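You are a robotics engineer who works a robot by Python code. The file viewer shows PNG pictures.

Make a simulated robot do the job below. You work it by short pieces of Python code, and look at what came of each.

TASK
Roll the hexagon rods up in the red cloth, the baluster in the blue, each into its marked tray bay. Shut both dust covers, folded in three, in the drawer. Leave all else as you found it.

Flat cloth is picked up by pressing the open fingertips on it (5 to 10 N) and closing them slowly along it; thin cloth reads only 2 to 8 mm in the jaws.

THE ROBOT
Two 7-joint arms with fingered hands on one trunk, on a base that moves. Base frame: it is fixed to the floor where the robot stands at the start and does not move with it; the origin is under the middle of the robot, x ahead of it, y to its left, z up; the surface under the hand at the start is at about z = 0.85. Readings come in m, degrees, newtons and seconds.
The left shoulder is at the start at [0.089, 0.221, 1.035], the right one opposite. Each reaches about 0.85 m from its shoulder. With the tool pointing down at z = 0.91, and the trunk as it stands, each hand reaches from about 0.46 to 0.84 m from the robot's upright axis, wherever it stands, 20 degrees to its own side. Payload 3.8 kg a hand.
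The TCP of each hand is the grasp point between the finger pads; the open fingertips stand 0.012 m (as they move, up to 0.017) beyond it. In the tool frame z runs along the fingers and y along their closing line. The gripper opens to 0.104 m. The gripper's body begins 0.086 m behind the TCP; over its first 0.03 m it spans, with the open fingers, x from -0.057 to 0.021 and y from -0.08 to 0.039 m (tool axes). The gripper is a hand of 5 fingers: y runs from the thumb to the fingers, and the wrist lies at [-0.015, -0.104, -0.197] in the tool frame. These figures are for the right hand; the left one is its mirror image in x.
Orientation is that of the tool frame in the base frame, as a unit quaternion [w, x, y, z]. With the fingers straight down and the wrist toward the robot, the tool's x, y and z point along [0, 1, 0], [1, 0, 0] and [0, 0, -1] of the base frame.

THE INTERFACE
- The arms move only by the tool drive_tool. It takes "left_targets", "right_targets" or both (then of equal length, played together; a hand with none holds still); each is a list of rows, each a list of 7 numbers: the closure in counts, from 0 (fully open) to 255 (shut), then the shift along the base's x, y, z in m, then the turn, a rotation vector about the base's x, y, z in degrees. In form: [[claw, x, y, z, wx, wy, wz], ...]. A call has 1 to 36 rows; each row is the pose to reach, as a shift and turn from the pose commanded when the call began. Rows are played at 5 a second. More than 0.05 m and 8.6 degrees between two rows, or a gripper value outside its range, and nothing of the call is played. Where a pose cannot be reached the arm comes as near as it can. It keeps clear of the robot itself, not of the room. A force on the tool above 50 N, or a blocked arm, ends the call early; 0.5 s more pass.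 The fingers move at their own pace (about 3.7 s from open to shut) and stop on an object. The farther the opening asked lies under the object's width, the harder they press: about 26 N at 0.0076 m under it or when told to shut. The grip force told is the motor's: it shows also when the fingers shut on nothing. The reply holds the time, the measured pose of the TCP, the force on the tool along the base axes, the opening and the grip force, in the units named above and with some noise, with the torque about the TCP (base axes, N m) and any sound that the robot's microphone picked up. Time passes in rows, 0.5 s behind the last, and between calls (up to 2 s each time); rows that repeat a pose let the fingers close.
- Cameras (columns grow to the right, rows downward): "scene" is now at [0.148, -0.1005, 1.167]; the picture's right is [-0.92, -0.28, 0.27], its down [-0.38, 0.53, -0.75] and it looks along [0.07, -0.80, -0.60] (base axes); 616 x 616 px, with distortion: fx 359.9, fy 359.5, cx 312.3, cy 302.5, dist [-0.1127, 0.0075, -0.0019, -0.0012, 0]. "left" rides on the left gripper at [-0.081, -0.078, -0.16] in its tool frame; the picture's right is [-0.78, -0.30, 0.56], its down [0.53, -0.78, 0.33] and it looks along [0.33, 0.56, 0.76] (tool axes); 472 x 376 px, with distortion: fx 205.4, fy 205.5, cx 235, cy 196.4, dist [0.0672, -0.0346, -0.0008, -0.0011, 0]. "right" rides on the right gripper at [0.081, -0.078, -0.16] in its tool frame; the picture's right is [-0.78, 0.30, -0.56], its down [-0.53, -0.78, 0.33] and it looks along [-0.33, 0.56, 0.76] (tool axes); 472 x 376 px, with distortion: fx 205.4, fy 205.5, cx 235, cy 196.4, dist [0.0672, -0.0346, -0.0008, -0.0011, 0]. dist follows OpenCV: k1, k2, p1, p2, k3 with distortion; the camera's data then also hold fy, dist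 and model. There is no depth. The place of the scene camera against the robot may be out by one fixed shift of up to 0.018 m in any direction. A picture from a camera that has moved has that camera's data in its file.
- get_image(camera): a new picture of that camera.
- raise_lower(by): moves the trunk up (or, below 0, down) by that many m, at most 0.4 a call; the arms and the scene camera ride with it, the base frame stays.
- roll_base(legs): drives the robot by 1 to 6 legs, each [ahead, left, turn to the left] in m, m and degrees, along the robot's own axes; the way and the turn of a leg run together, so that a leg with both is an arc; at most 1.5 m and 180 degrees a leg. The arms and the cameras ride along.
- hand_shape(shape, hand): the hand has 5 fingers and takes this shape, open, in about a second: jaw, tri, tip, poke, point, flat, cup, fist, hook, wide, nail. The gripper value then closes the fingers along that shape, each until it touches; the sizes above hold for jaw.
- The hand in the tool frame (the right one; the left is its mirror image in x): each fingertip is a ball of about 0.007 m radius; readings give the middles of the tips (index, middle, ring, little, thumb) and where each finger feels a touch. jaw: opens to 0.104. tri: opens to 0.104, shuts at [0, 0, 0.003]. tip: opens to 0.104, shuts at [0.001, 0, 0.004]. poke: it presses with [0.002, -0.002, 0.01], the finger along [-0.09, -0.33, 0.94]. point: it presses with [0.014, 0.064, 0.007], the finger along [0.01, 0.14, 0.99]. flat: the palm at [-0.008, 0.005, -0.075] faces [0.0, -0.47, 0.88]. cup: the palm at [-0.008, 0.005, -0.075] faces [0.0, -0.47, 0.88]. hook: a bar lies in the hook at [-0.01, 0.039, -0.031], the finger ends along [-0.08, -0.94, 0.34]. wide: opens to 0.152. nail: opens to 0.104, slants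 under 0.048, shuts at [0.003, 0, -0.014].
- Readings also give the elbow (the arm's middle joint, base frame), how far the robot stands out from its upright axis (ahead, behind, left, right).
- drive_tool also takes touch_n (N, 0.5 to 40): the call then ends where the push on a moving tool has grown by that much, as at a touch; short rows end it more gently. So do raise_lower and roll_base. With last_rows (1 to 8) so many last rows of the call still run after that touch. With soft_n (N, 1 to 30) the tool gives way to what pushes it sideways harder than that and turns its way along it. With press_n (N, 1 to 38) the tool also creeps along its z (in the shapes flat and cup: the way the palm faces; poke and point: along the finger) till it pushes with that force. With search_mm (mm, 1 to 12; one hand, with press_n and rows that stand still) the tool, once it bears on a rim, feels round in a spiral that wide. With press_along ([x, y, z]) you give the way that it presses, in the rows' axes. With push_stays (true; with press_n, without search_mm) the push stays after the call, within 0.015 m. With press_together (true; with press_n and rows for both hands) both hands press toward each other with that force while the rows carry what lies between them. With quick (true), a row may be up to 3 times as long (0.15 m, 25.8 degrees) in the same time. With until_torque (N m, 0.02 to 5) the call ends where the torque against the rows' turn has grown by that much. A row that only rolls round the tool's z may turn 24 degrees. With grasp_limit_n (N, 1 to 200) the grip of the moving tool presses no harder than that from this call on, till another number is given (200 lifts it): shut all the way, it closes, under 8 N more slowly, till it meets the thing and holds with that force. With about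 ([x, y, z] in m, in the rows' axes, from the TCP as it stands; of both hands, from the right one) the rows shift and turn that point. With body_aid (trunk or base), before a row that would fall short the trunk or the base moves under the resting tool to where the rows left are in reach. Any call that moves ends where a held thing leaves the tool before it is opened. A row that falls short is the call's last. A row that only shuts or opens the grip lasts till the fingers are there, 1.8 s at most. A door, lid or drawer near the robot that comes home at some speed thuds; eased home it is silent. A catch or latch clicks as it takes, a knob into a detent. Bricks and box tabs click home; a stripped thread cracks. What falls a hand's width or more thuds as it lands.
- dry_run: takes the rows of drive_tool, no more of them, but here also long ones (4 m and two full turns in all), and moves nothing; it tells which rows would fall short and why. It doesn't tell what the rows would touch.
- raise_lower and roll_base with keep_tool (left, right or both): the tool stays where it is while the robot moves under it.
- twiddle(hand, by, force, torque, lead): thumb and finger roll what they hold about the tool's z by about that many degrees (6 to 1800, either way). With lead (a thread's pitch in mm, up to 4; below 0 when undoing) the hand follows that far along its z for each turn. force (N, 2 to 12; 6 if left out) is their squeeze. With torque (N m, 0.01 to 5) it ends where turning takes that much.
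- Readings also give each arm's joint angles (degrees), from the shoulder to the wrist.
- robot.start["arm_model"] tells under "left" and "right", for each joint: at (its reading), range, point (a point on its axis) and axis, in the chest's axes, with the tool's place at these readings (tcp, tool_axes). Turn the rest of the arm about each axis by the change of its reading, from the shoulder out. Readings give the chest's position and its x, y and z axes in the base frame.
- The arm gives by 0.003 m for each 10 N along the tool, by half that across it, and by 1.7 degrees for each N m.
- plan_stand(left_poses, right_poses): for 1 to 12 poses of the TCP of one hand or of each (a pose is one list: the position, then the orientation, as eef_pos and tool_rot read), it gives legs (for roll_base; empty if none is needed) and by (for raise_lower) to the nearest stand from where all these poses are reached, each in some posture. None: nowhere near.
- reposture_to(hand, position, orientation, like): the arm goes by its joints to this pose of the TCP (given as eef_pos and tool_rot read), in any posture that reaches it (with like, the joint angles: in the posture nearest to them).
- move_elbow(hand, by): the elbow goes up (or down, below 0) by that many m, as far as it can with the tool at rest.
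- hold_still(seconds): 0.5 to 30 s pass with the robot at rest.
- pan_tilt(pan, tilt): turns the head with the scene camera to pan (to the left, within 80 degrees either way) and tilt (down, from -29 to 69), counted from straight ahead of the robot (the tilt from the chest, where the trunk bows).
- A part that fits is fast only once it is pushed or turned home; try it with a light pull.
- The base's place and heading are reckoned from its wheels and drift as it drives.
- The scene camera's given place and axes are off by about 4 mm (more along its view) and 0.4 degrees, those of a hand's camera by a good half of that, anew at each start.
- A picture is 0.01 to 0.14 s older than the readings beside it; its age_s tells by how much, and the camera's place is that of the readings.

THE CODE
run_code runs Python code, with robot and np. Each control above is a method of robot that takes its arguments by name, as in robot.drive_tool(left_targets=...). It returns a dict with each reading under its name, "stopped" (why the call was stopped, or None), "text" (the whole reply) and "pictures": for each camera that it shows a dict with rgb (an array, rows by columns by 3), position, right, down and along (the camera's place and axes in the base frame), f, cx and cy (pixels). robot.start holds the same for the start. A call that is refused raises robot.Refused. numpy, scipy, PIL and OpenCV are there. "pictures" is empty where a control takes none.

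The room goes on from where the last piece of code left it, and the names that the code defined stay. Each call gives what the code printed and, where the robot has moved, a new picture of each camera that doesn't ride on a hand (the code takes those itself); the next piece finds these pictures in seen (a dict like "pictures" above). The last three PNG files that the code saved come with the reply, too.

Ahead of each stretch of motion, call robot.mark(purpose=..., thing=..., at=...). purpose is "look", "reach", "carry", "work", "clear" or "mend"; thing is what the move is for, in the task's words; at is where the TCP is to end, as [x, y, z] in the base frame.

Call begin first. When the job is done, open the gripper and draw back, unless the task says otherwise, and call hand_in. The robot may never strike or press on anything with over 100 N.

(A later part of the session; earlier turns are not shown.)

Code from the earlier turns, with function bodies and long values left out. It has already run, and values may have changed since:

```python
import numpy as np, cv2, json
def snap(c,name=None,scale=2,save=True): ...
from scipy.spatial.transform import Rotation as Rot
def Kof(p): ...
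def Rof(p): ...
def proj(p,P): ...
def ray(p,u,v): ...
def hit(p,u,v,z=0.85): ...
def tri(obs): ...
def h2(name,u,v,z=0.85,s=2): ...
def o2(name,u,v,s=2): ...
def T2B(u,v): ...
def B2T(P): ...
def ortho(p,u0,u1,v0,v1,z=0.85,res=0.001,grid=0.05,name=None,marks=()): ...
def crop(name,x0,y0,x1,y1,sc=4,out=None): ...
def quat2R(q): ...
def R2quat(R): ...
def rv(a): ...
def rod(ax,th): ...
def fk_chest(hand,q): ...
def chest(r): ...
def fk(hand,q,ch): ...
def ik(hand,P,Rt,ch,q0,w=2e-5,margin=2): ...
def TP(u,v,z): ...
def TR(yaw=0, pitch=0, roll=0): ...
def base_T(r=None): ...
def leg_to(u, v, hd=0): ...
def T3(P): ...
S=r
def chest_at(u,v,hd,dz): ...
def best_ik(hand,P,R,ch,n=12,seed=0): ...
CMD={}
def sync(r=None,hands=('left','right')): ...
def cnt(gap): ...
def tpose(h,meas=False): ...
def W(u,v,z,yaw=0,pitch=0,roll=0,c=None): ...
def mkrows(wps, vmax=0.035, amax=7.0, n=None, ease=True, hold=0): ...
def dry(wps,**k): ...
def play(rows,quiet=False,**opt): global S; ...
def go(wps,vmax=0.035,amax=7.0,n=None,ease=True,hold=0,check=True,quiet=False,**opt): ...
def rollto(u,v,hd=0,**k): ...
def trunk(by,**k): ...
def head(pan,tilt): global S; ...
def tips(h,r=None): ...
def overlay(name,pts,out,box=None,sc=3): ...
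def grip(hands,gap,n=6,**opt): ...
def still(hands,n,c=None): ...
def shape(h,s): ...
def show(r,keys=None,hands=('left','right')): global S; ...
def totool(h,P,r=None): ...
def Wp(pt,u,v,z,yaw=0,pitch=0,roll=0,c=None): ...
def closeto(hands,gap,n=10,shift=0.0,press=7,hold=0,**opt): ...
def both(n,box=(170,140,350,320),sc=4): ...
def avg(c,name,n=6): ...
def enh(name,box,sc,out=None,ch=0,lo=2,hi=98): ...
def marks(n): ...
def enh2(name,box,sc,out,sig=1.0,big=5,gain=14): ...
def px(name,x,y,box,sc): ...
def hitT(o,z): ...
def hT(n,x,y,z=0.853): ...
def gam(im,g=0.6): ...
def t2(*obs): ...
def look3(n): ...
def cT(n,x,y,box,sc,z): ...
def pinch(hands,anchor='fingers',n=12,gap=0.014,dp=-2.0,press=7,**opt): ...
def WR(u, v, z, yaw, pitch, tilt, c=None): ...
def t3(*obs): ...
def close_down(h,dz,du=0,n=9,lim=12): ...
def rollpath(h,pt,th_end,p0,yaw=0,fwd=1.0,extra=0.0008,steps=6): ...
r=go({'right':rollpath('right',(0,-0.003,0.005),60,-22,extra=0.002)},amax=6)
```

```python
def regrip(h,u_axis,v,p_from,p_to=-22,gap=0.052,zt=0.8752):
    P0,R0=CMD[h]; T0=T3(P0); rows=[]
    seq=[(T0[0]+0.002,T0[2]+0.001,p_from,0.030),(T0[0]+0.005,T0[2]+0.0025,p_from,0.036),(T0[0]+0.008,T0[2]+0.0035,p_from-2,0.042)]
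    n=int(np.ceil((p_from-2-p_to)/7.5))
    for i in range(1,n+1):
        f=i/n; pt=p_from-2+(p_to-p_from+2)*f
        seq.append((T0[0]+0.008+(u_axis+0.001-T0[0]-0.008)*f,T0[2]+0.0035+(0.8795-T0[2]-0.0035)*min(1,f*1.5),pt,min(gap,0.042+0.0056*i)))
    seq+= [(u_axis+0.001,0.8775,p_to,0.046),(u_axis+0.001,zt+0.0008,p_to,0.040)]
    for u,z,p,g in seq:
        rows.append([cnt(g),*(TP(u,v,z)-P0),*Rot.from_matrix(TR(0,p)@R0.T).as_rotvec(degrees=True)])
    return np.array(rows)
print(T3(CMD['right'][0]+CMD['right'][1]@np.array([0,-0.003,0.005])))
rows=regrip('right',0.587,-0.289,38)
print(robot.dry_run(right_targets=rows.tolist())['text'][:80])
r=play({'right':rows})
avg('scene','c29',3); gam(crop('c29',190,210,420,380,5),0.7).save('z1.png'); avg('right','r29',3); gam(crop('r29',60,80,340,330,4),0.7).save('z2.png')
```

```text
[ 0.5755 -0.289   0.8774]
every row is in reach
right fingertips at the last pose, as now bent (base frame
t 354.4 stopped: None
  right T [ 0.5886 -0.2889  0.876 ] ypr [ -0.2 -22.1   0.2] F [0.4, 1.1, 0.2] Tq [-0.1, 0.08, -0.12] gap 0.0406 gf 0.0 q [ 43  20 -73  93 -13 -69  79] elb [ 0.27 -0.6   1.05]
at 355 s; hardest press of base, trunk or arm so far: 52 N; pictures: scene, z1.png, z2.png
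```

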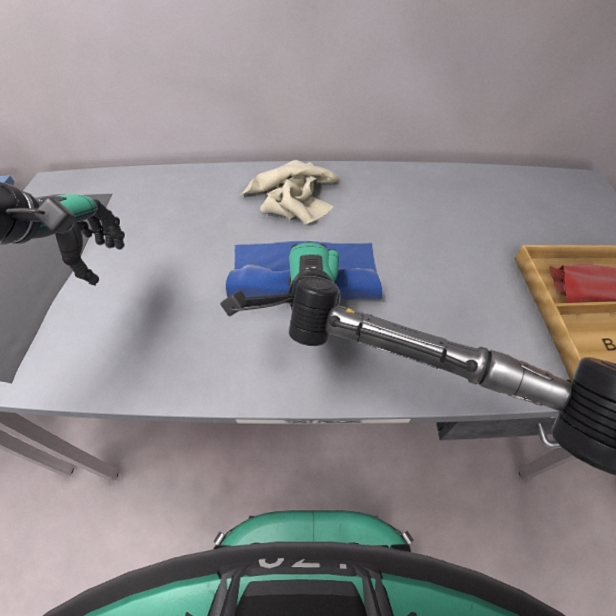

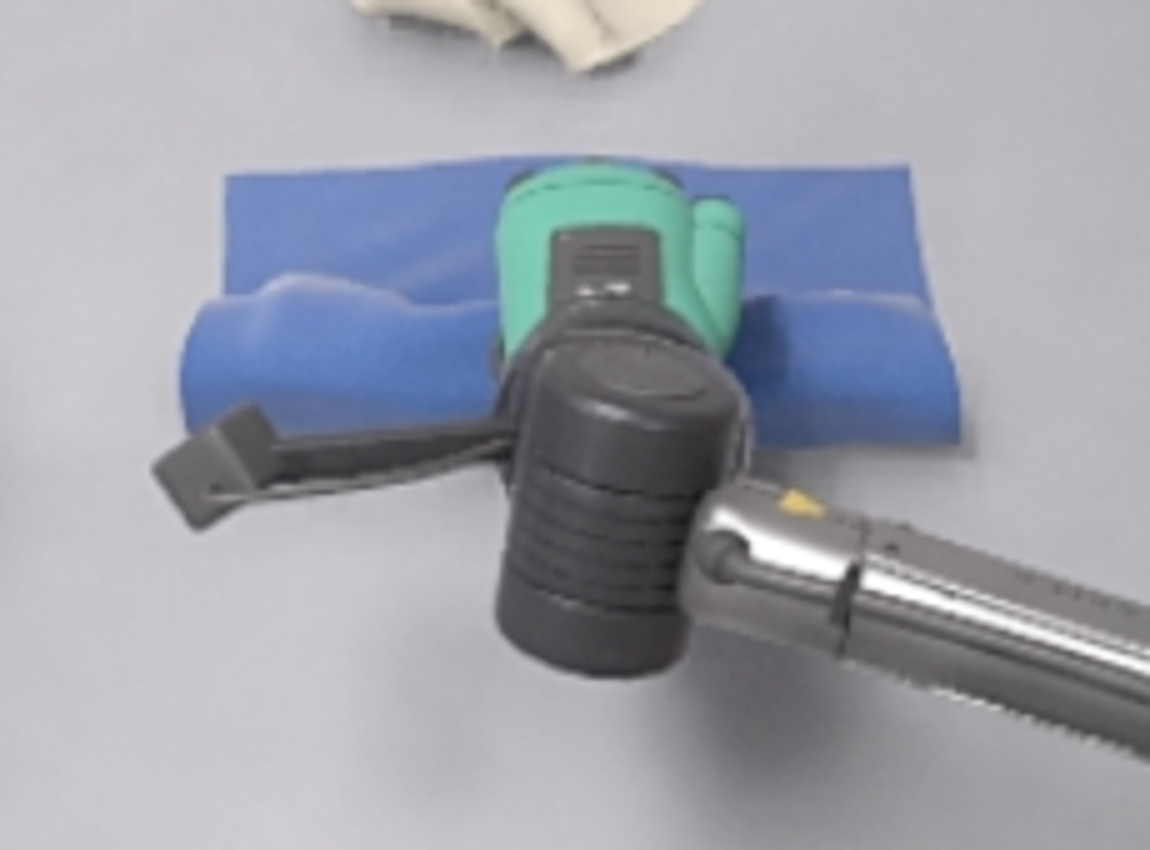

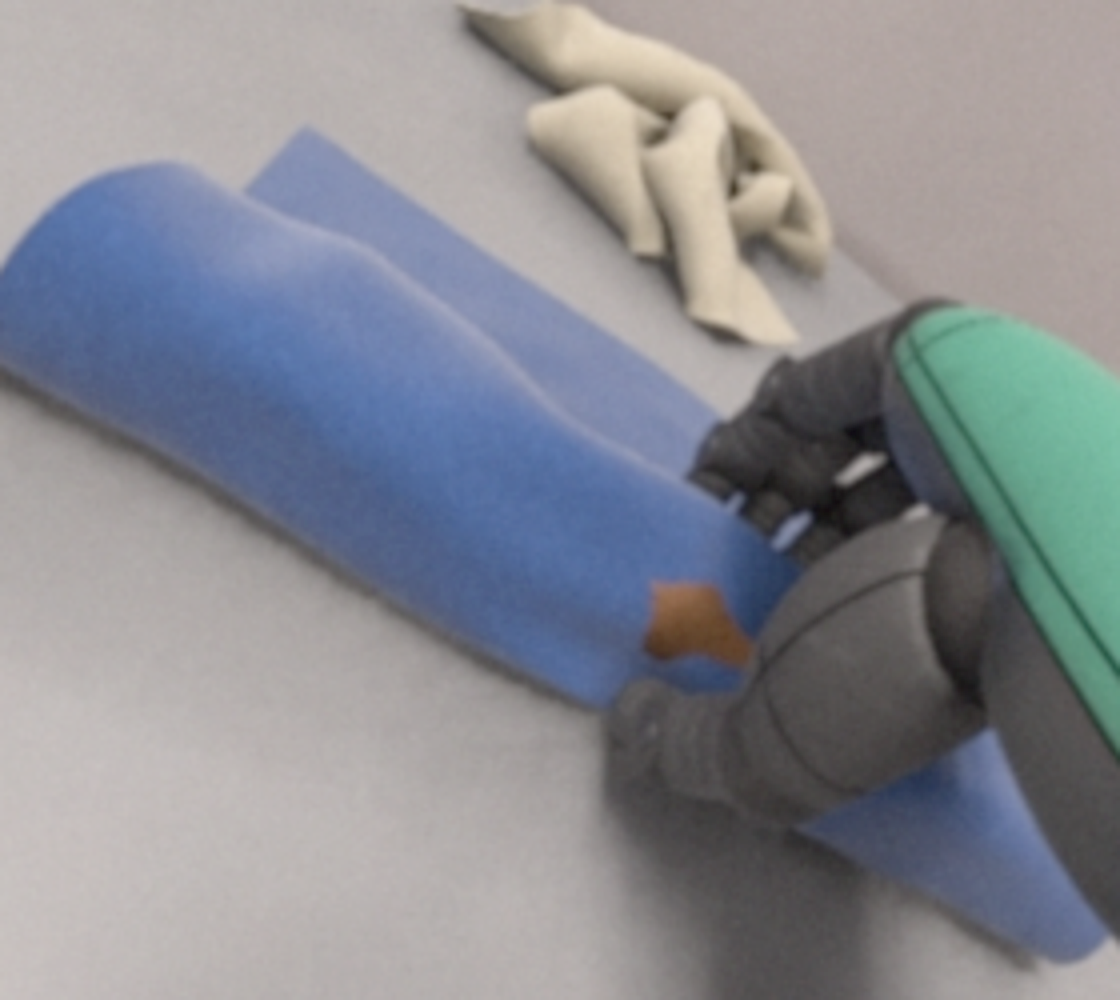

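```python
r=go({'right':[W(0.588,-0.289,0.8752,0,-22)]},n=1,quiet=True)
r=play(still('right',1,255),grasp_limit_n=10)
print(r['right_fingertips'])
```

```text
t 357.5 stopped: None
  right T [ 0.5885 -0.289   0.8756] ypr [ -0.1 -22.    0.2] F [0.5, 0.4, 2.3] Tq [-0.07, 0.12, -0.05] gap 0.0171 gf 10.1 q [ 43  20 -73  93 -12 -69  79] elb [ 0.27 -0.6   1.05]
  > right_mean force: [0.64, 0.44, 1.5]
  > right_touch: [[0.0069, 0.0089, 0.0042], [-0.0098, 0.0064, 0.0041], [-0.0265, 0.0045, 0.0021], -, [0.0013, -0.0241, 0.0053]]
[[0.0063, 0.0151, 0.0054], [-0.0113, 0.0129, 0.0057], [-0.0265, 0.0109, 0.0002], [-0.0431, 0.0085, -0.0117], [-0.0005, -0.029, 0.0039]]
at 358 s; hardest press of base, trunk or arm so far: 52 N; pictures: scene
```

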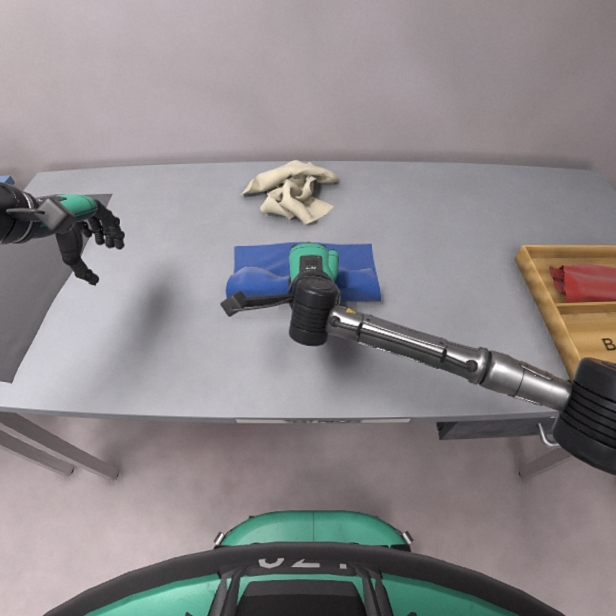

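```python
pt=(0,-0.008,0.004)
r=go({'right':rollpath('right',pt,62,-22,fwd=0.0,extra=0.002)},amax=6)
avg('scene','c30',2); gam(crop('c30',190,210,420,380,5),0.7).save('z1.png'); avg('right','r30',2); gam(crop('r30',60,30,340,330,3.5),0.7).save('z2.png')
print(T3(CMD['right'][0]+CMD['right'][1]@np.array(pt)))
```

```text
t 360.6 stopped: None
  right T [ 0.5899 -0.2886  0.874 ] ypr [ 0.1 39.7  0.2] F [0.4, 0.1, 2.0] Tq [0.05, 0.04, -0.02] gap 0.0174 gf 10.3 q [ 73 -16 -54  11  48 -80  25] elb [ 0.34 -0.42  1.18]
  > right_touch: [[0.0079, 0.0095, 0.0043], [-0.01, 0.0061, 0.0041], [-0.0273, 0.0047, 0.0021], -, [0.0002, -0.0212, 0.0029]]
[ 0.5821 -0.289   0.8766]
at 361 s; hardest press of base, trunk or arm so far: 52 N; pictures: scene, z1.png, z2.png
```

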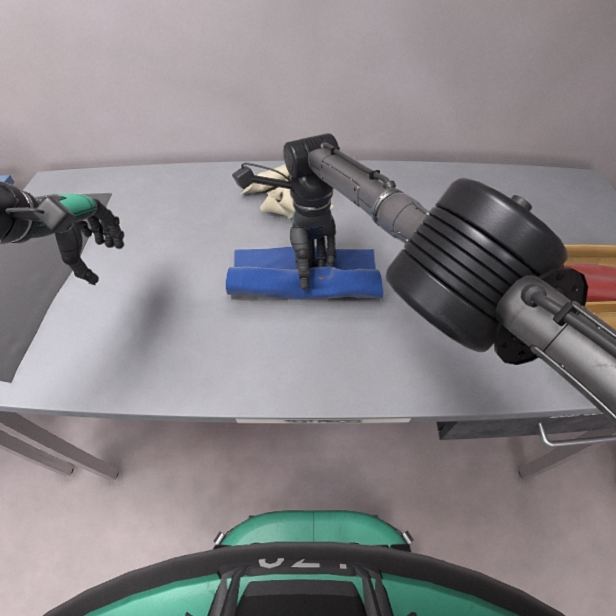

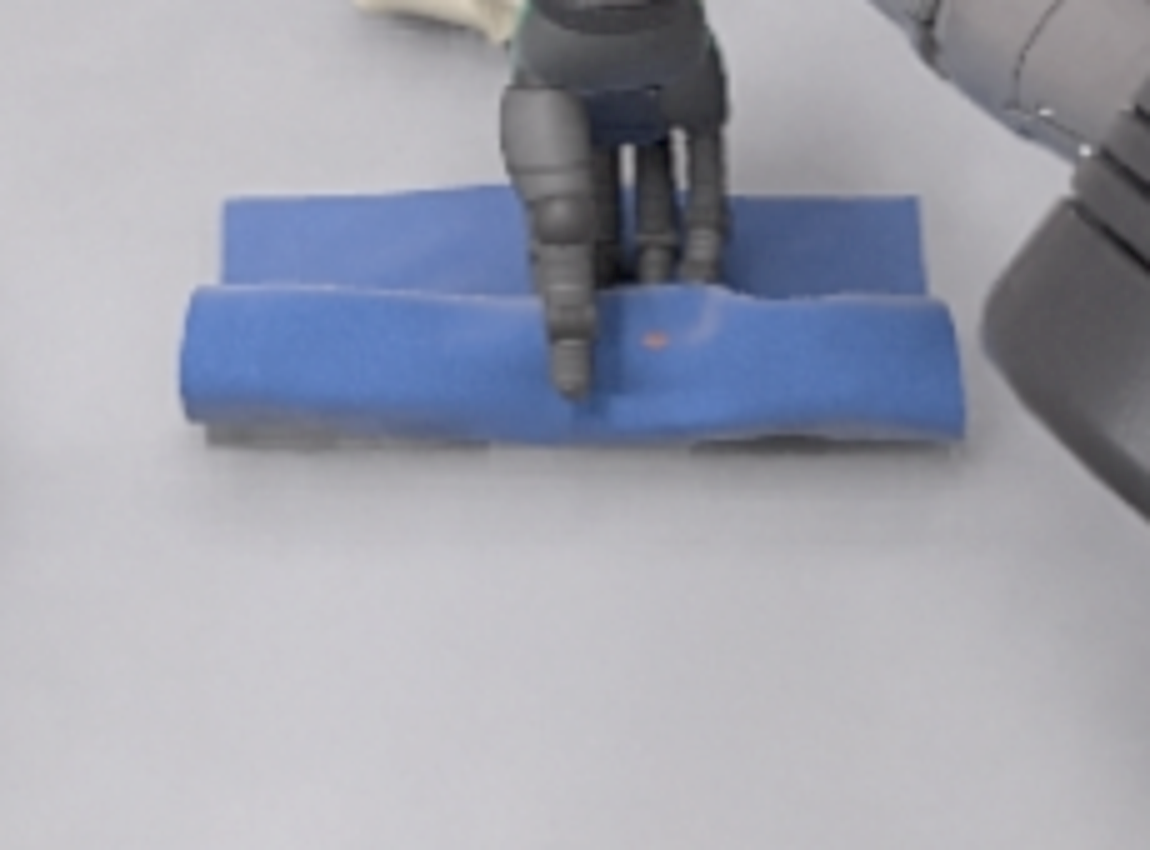

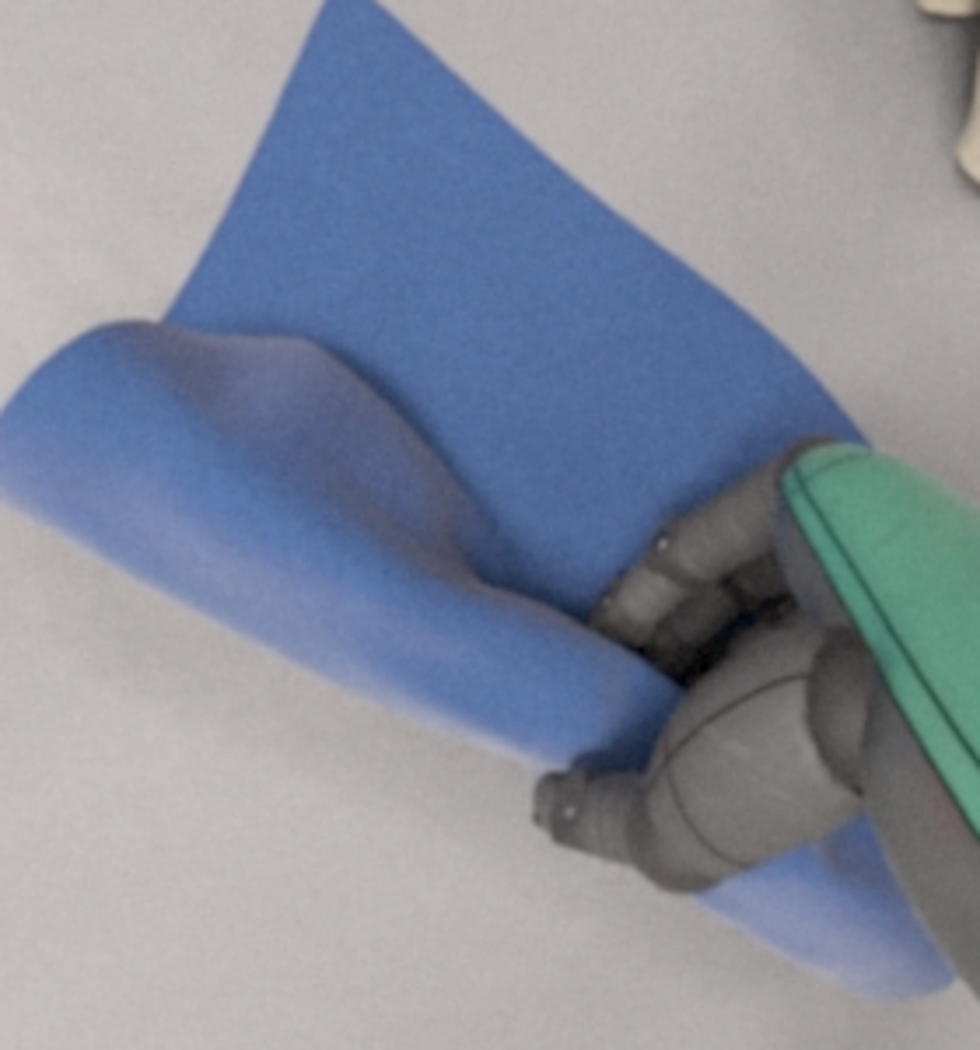

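```python
def regrip(h,u_axis,v,p_from,p_to=-22,gap=0.052,zt=0.8752,du=0.008,dz=0.0035):
    P0,R0=CMD[h]; T0=T3(P0); rows=[]
    seq=[(T0[0]+du*.25,T0[2]+dz*.3,p_from,0.030),(T0[0]+du*.6,T0[2]+dz*.7,p_from-1,0.036),(T0[0]+du,T0[2]+dz,p_from-3,0.042)]
    n=int(np.ceil((p_from-3-p_to)/7.5))
    for i in range(1,n+1):
        f=i/n; pt=p_from-3+(p_to-p_from+3)*f
        seq.append((T0[0]+du+(u_axis+0.001-T0[0]-du)*f,T0[2]+dz+(0.8795-T0[2]-dz)*min(1,f*1.5),pt,min(gap,0.042+0.0056*i)))
    seq+= [(u_axis+0.001,0.8775,p_to,0.046),(u_axis+0.001,zt,p_to,0.040)]
    for u,z,p,g in seq:
        rows.append([cnt(g),*(TP(u,v,z)-P0),*Rot.from_matrix(TR(0,p)@R0.T).as_rotvec(degrees=True)])
    return np.array(rows)
rows=regrip('right',0.590,-0.289,40,du=0.001,dz=0.007)
t=robot.dry_run(right_targets=rows.tolist())['text']; print(t[:80]); assert t.startswith('every')
r=play({'right':rows})
avg('scene','c31',2); gam(crop('c31',190,210,420,380,5),0.7).save('z1.png'); avg('right','r31',2); gam(crop('r31',60,80,340,330,4),0.7).save('z2.png')
```

```text
every row is in reach
right fingertips at the last pose, as now bent (base frame
t 363.9 stopped: None
  right T [ 0.5909 -0.2888  0.8751] ypr [ -0.  -22.4   0.3] F [-0.1, 0.8, 0.3] Tq [-0.07, -0.02, -0.12] gap 0.0347 gf 0.6 q [ 53  22 -84  93  -8 -70  87] elb [ 0.29 -0.6   1.08]
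  > right_touch: [[0.0073, 0.0207, 0.004], -, -, -, [0.0013, -0.0102, 0.0022]]
at 364 s; hardest press of base, trunk or arm so far: 52 N; pictures: scene, z1.png, z2.png
```

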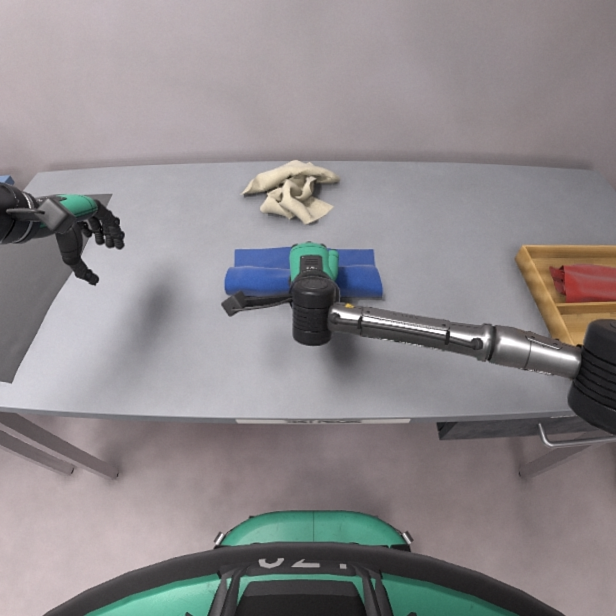

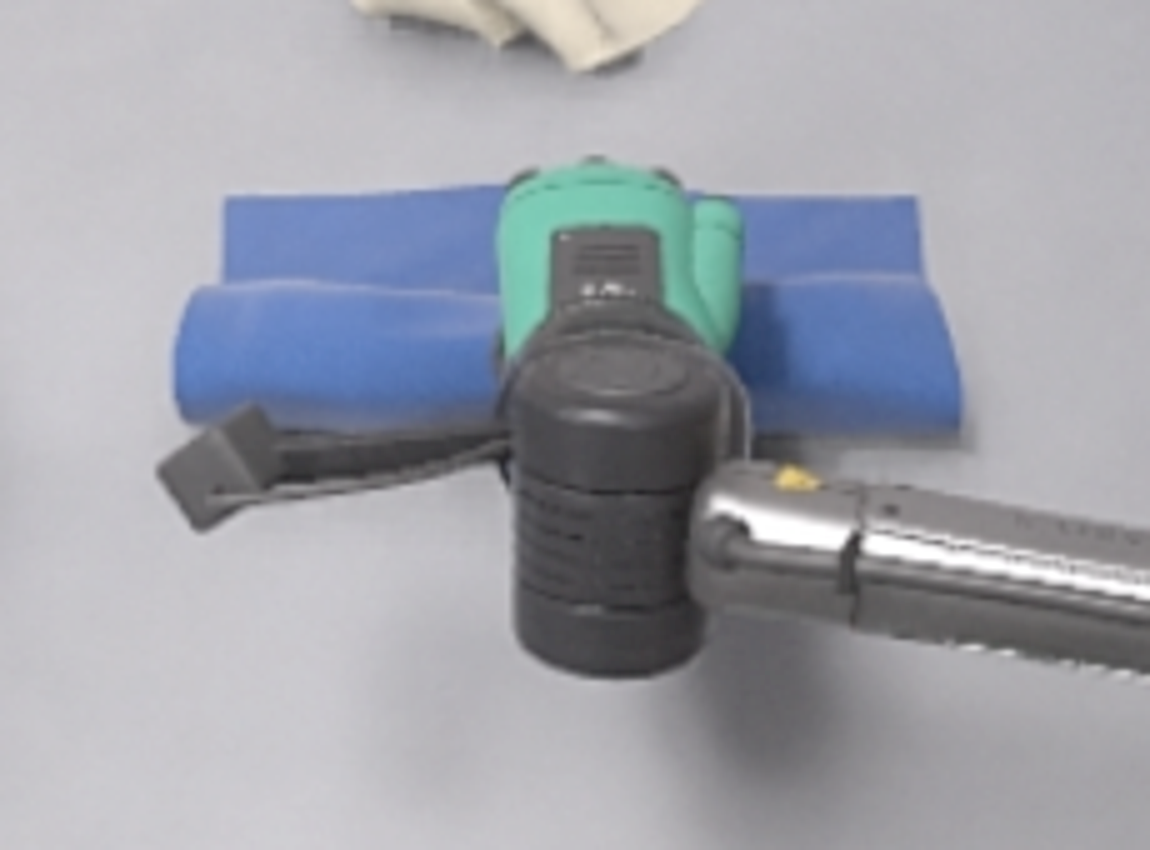

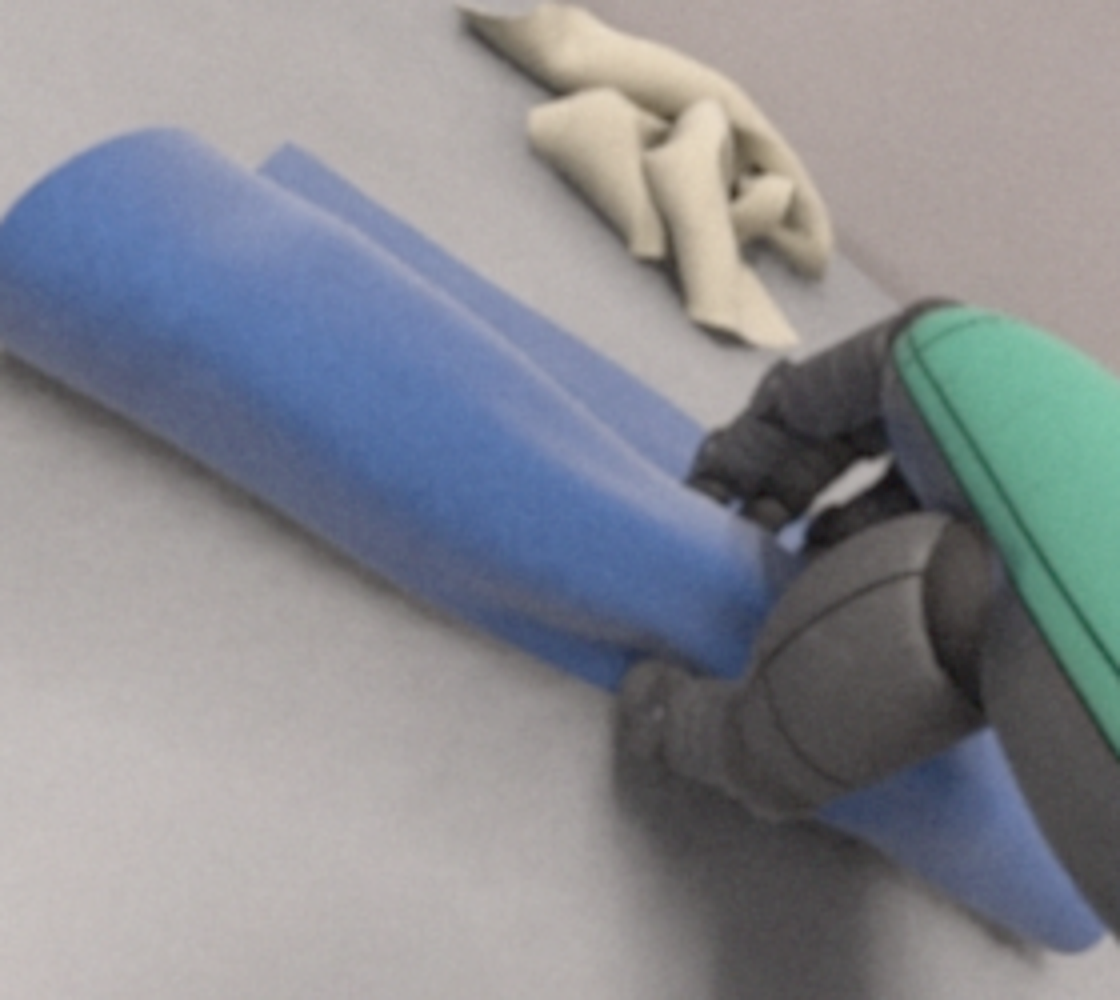

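```python
r=play(still('right',1,255),grasp_limit_n=10)
def axis_pt(h):
    t=np.array(S[h+'_fingertips']); return (0,float((t[4,1]+(t[0,1]+t[1,1])/2)/2),0.0045)
pt=axis_pt('right'); print(pt, r['right_fingertips'])
r=go({'right':rollpath('right',pt,62,-22,fwd=-1.1,extra=0.0015)},amax=6)
avg('scene','c32',2); gam(crop('c32',190,210,420,380,5),0.7).save('z1.png'); avg('right','r32',2); gam(crop('r32',60,30,340,330,3.5),0.7).save('z2.png')
print(T3(CMD['right'][0]+CMD['right'][1]@np.array(pt)))
```

```text
t 365.0 stopped: None
  right T [ 0.5911 -0.2888  0.8747] ypr [  0.  -22.5   0.2] F [0.3, 0.6, -0.2] Tq [-0.09, -0.01, -0.1] gap 0.0308 gf 4.9 q [ 53  22 -84  93  -7 -70  87] elb [ 0.29 -0.6   1.08]
  > right_mean force: [0.22, 0.48, -0.04]
  > right_touch: [[0.007, 0.0171, 0.0024], -, -, -, [0.0006, -0.0129, 0.0019]]
(0, 0.0009999999999999992, 0.0045) [[0.0063, 0.0226, 0.0039], [-0.0105, 0.0204, 0.0033], [-0.028, 0.019, 0.0019], [-0.0419, 0.0202, -0.0119], [-0.0005, -0.0195, 0.0015]]
t 367.9 stopped: None
  right T [ 0.569  -0.2888  0.8828] ypr [ 0.1 39.5  0.2] F [0.7, 0.1, -0.3] Tq [-0.03, 0.08, 0.0] gap 0.0272 gf 9.7 q [ 67  -1 -66  41  57 -88  38] elb [ 0.34 -0.49  1.14]
  > right_touch: [[0.0072, 0.0175, 0.0039], [-0.0102, 0.0144, 0.0033], -, -, [0.0014, -0.0124, 0.0036]]
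[ 0.5664 -0.289   0.879 ]
at 368 s; hardest press of base, trunk or arm so far: 52 N; pictures: scene, z1.png, z2.png
```

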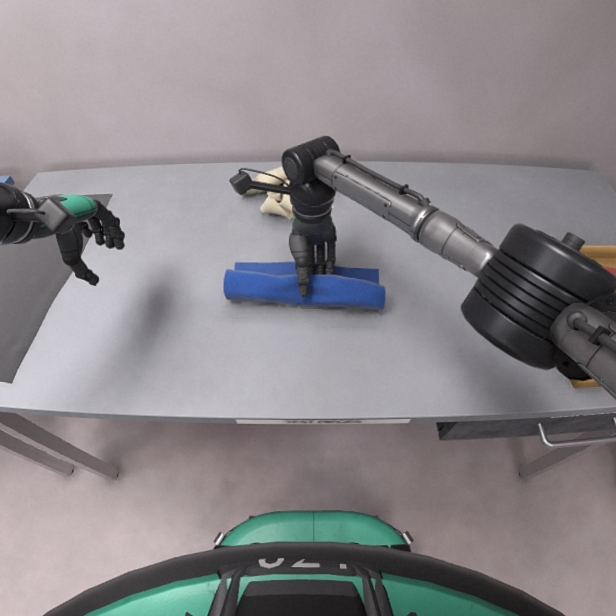

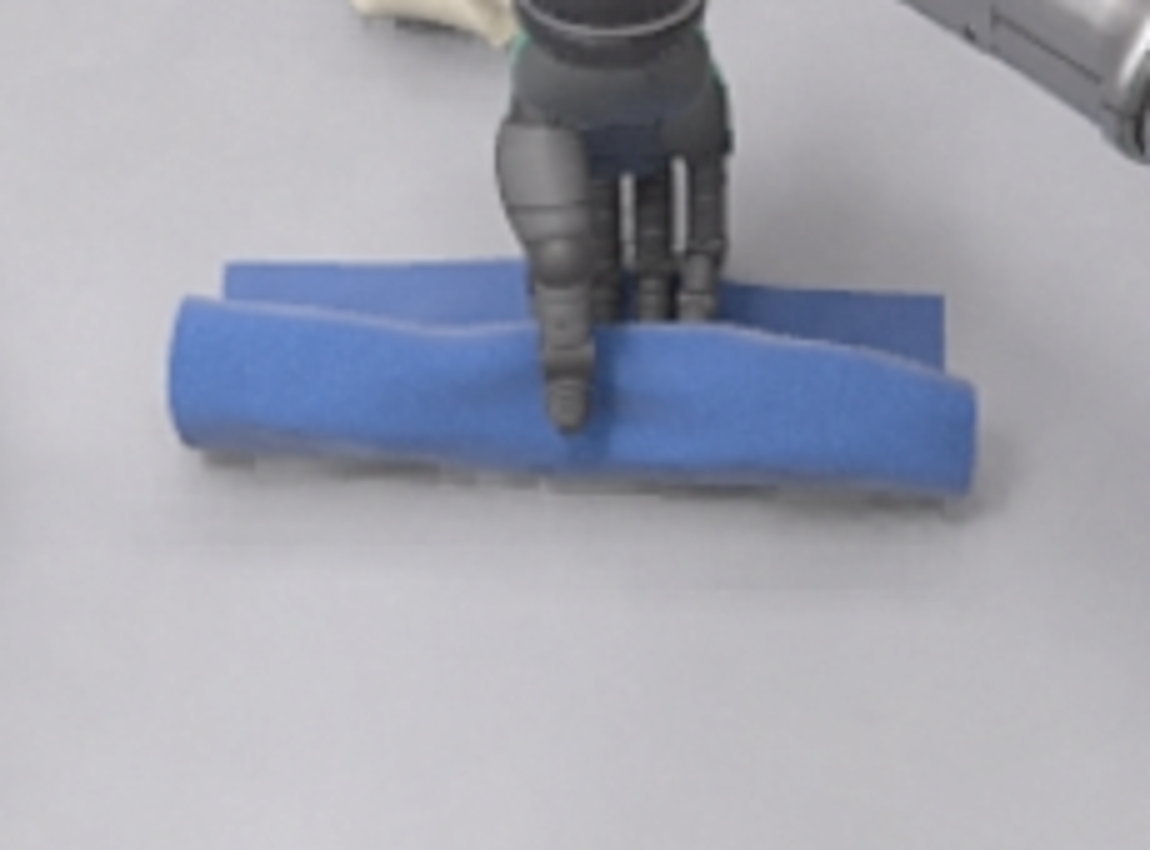

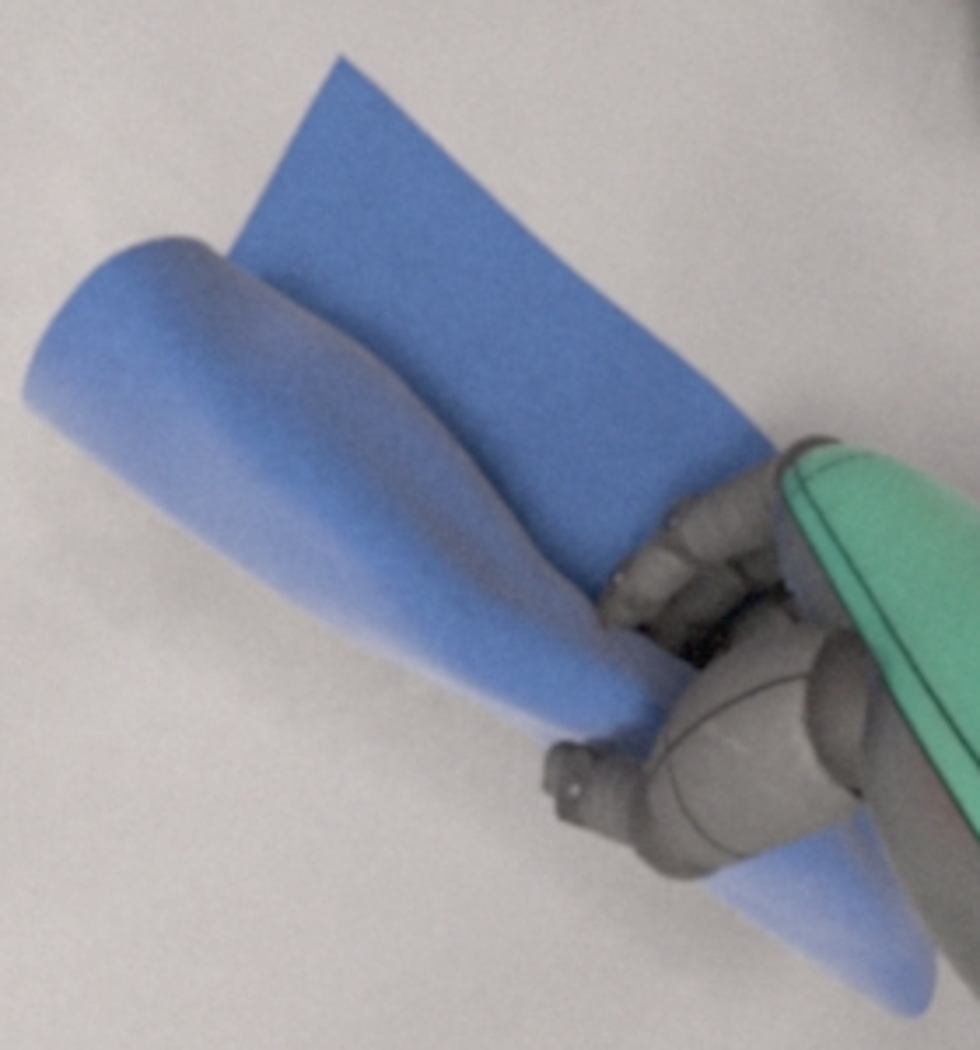

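```python
rows=regrip('right',0.577,-0.289,40,du=0.006,dz=0.002)
t=robot.dry_run(right_targets=rows.tolist())['text']; assert t.startswith('every')
r=play({'right':rows})
avg('scene','c33',2); gam(crop('c33',190,210,420,380,5),0.7).save('z1.png'); avg('right','r33',2); gam(crop('r33',60,80,340,330,4),0.7).save('z2.png')
```

```text
t 371.0 stopped: None
  right T [ 0.5778 -0.2885  0.8753] ypr [ -0.1 -22.4   0.1] F [0.3, 0.4, 0.4] Tq [-0.05, 0.02, -0.08] gap 0.0358 gf 2.9 q [ 53  23 -86  95  -8 -72  89] elb [ 0.29 -0.61  1.08]
  > right_touch: [[0.0071, 0.02, 0.0038], -, -, -, -]
at 371 s; hardest press of base, trunk or arm so far: 52 N; pictures: scene, z1.png, z2.png
```

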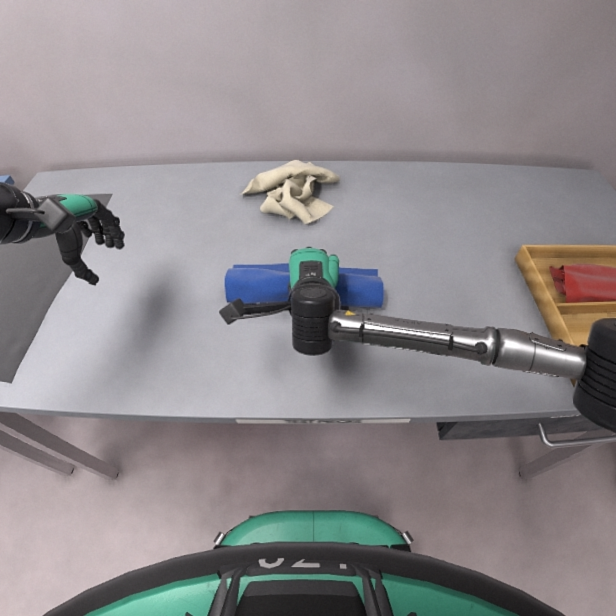

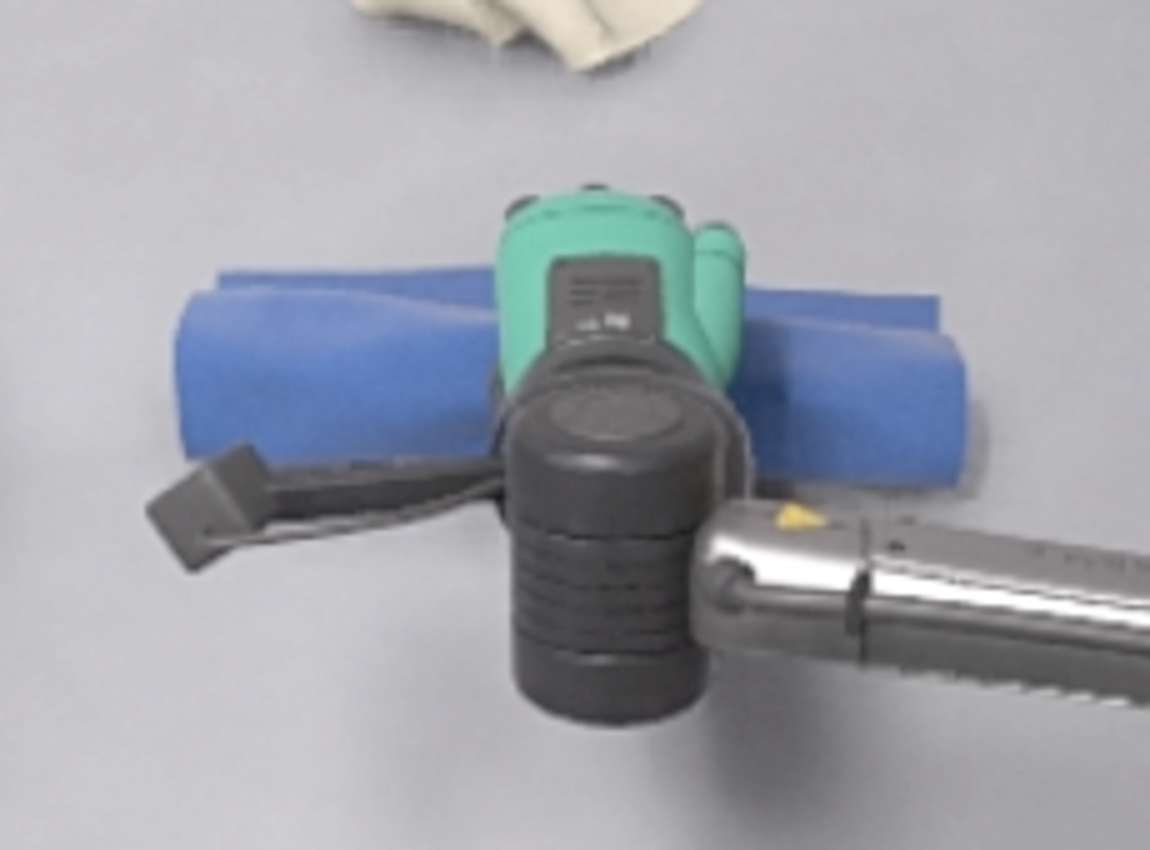

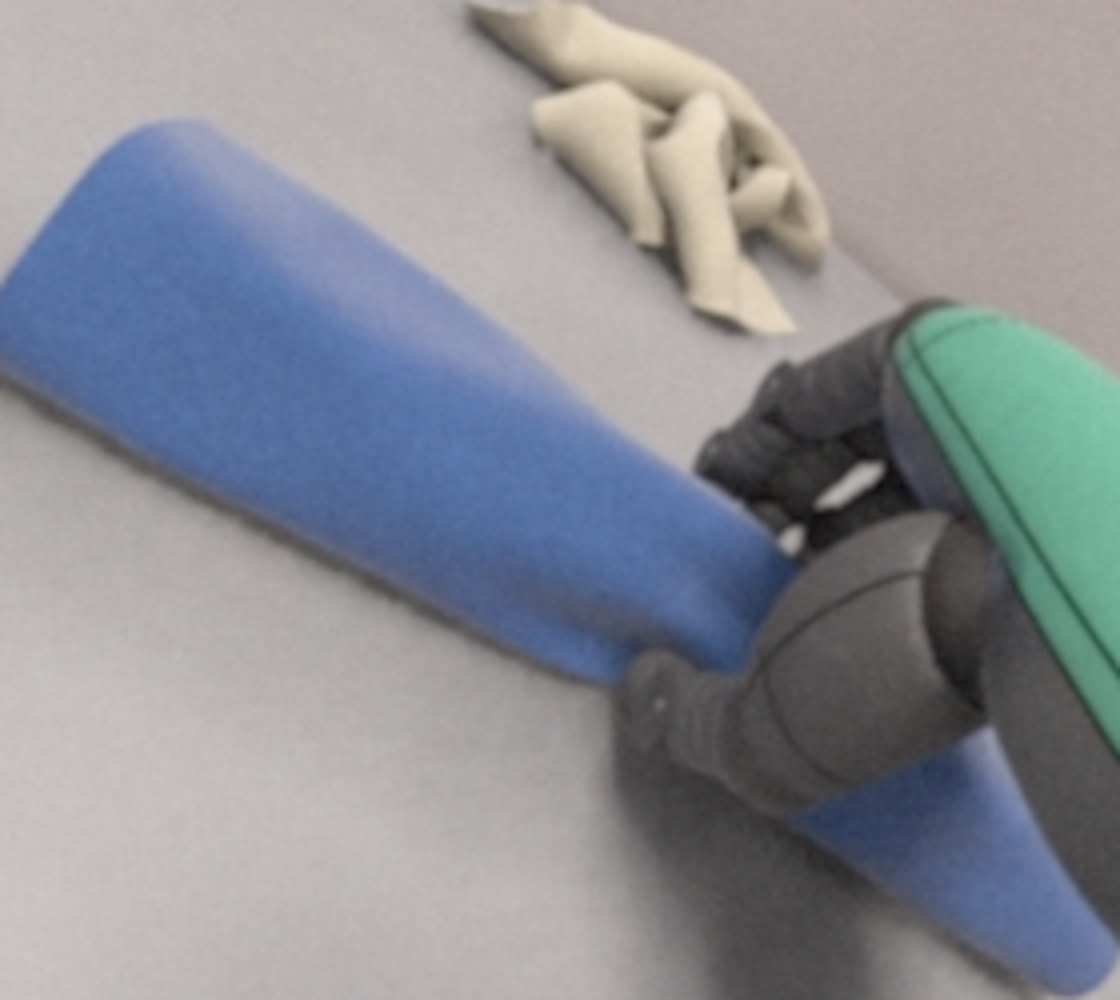

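```python
r=play(still('right',2,255),grasp_limit_n=10)
pt=axis_pt('right'); print(pt, r['right_fingertips'])
r=go({'right':rollpath('right',pt,62,-22,yaw=0.5,fwd=-0.3,extra=0.0015)},amax=6)
avg('scene','c34',2); gam(crop('c34',190,210,420,380,5),0.7).save('z1.png'); avg('right','r34',2); gam(crop('r34',60,30,340,330,3.5),0.7).save('z2.png')
print(T3(CMD['right'][0]+CMD['right'][1]@np.array(pt)))
```

```text
t 372.3 stopped: None
  right T [ 0.5779 -0.2886  0.8755] ypr [ -0.1 -22.4   0.1] F [0.5, 0.3, 1.3] Tq [-0.07, 0.01, -0.09] gap 0.0283 gf 4.4 q [ 53  23 -86  95  -8 -72  89] elb [ 0.29 -0.61  1.08]
  > right_mean force: [0.6, 0.34, 0.93]
  > right_touch: [[0.0062, 0.0184, 0.0038], [-0.0094, 0.0137, 0.0036], [-0.0259, 0.011, 0.0001], -, -]
(0, 0.0009249999999999987, 0.0045) [[0.006, 0.0232, 0.0039], [-0.0113, 0.0207, 0.0044], [-0.0261, 0.0176, 0.0002], [-0.0428, 0.0192, -0.0121], [0.0003, -0.0201, 0.0025]]
t 375.4 stopped: None
  right T [ 0.5751 -0.2888  0.884 ] ypr [ 0.7 39.9  0.5] F [1.1, 0.7, 3.4] Tq [-0.03, 0.03, 0.02] gap 0.023 gf 10.0 q [ 69  -3 -68  36  60 -86  36] elb [ 0.35 -0.48  1.15]
  > right_touch: [[0.0068, 0.0158, 0.0058], [-0.0104, 0.013, 0.0049], [-0.0254, 0.0094, 0.0031], -, -]
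[ 0.5731 -0.289   0.879 ]
at 375 s; hardest press of base, trunk or arm so far: 52 N; pictures: scene, z1.png, z2.png
```

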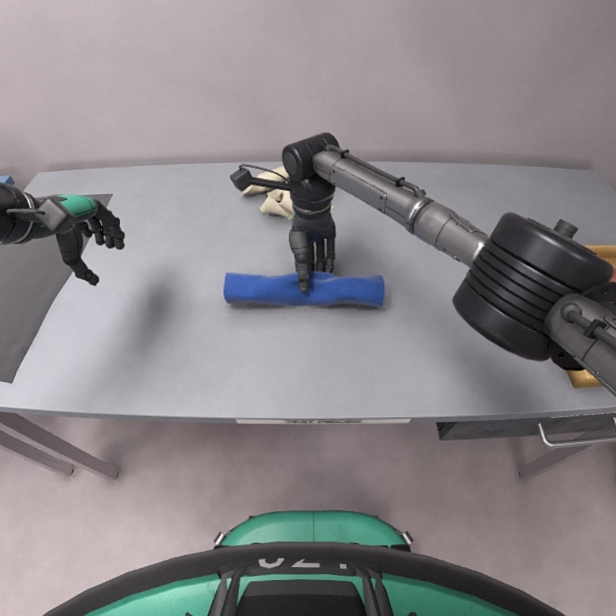

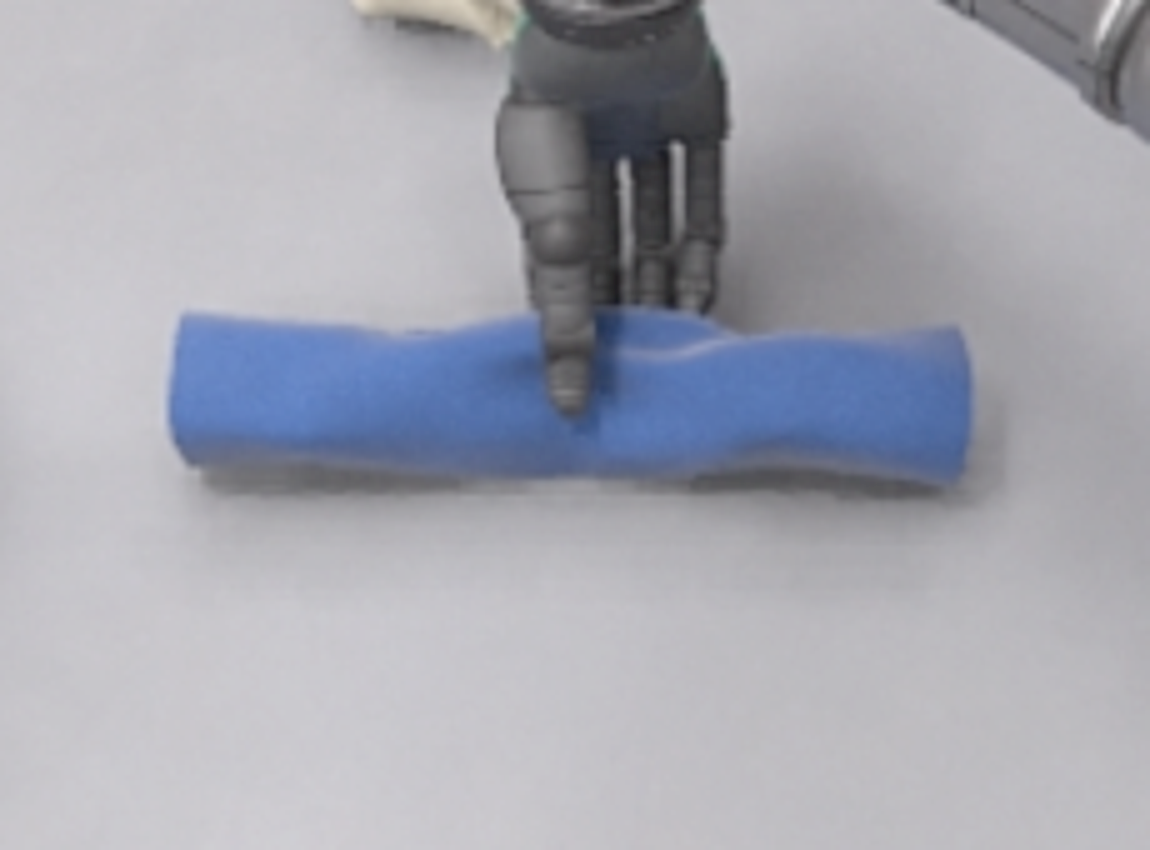

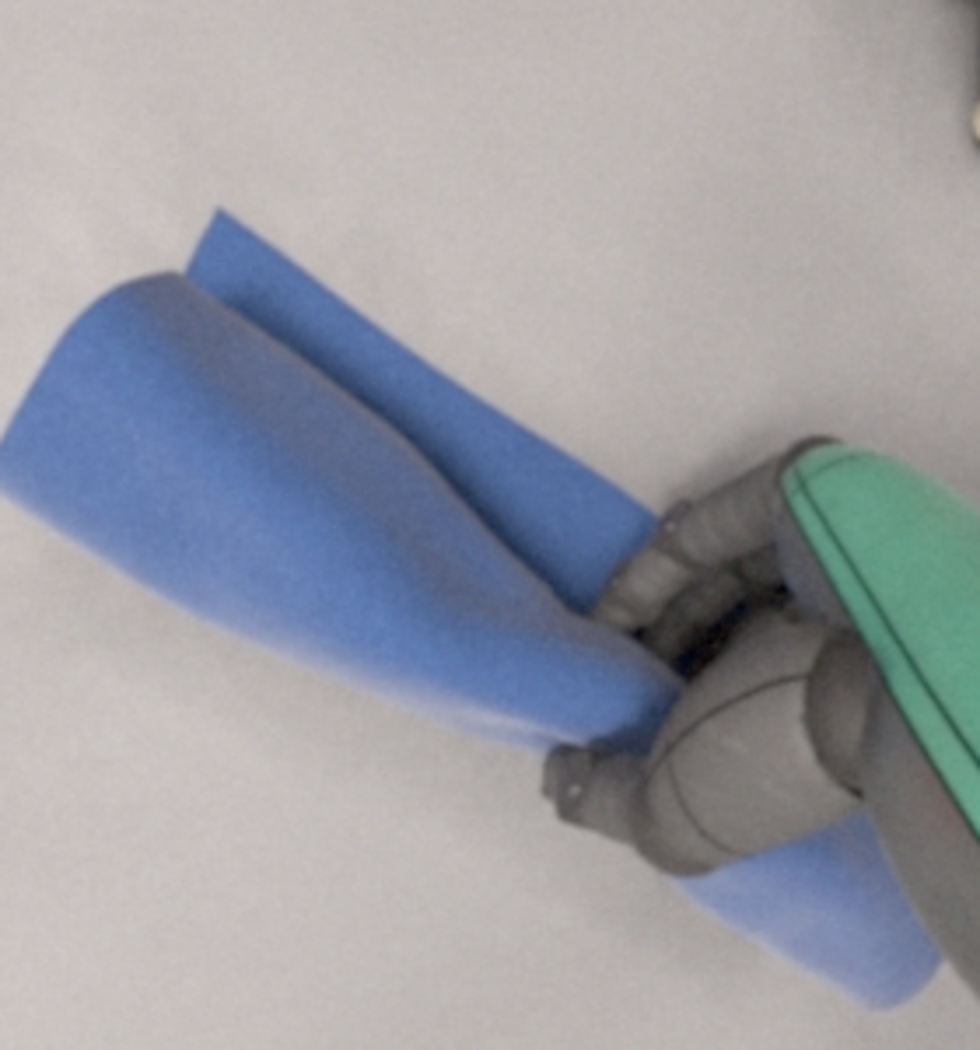

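```python
rows=regrip('right',0.583,-0.289,40,p_to=-4,du=0.006,dz=0.002,zt=0.872,gap=0.056)
rows[-1,0]=cnt(0.046); rows[-2,0]=cnt(0.052)
t=robot.dry_run(right_targets=rows.tolist())['text']; assert t.startswith('every')
r=play({'right':rows})
r=play(still('right',3,255),grasp_limit_n=14); print(r['right_fingertips'])
avg('scene','c35',2); gam(crop('c35',190,210,420,380,5),0.7).save('z1.png'); avg('right','r35',2); gam(crop('r35',30,30,340,330,3.5),0.7).save('z2.png')
```

```text
t 378.1 stopped: None
  right T [ 0.5847 -0.2888  0.8721] ypr [-0.  -4.8  0.1] F [0.5, 0.5, 0.5] Tq [-0.09, 0.08, -0.06] gap 0.0367 gf 3.5 q [ 64  21 -88  88  22 -70  80] elb [ 0.32 -0.6   1.12]
t 379.4 stopped: None
  right T [ 0.5846 -0.2888  0.8718] ypr [-0.  -4.7  0. ] F [0.6, 0.5, 0.2] Tq [-0.1, 0.1, -0.07] gap 0.0297 gf 6.5 q [ 64  21 -88  88  22 -70  80] elb [ 0.32 -0.6   1.12]
  > right_mean force: [0.57, 0.57, 0.32]
  > right_touch: [[0.0078, 0.0171, 0.003], -, [-0.0268, 0.0141, -0.0003], -, -]
[[0.0053, 0.0228, 0.0038], [-0.0115, 0.0226, 0.0029], [-0.0279, 0.0189, 0.0005], [-0.0433, 0.0199, -0.0122], [0.0003, -0.0193, 0.0018]]
at 379 s; hardest press of base, trunk or arm so far: 52 N; pictures: scene, z1.png, z2.png
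```

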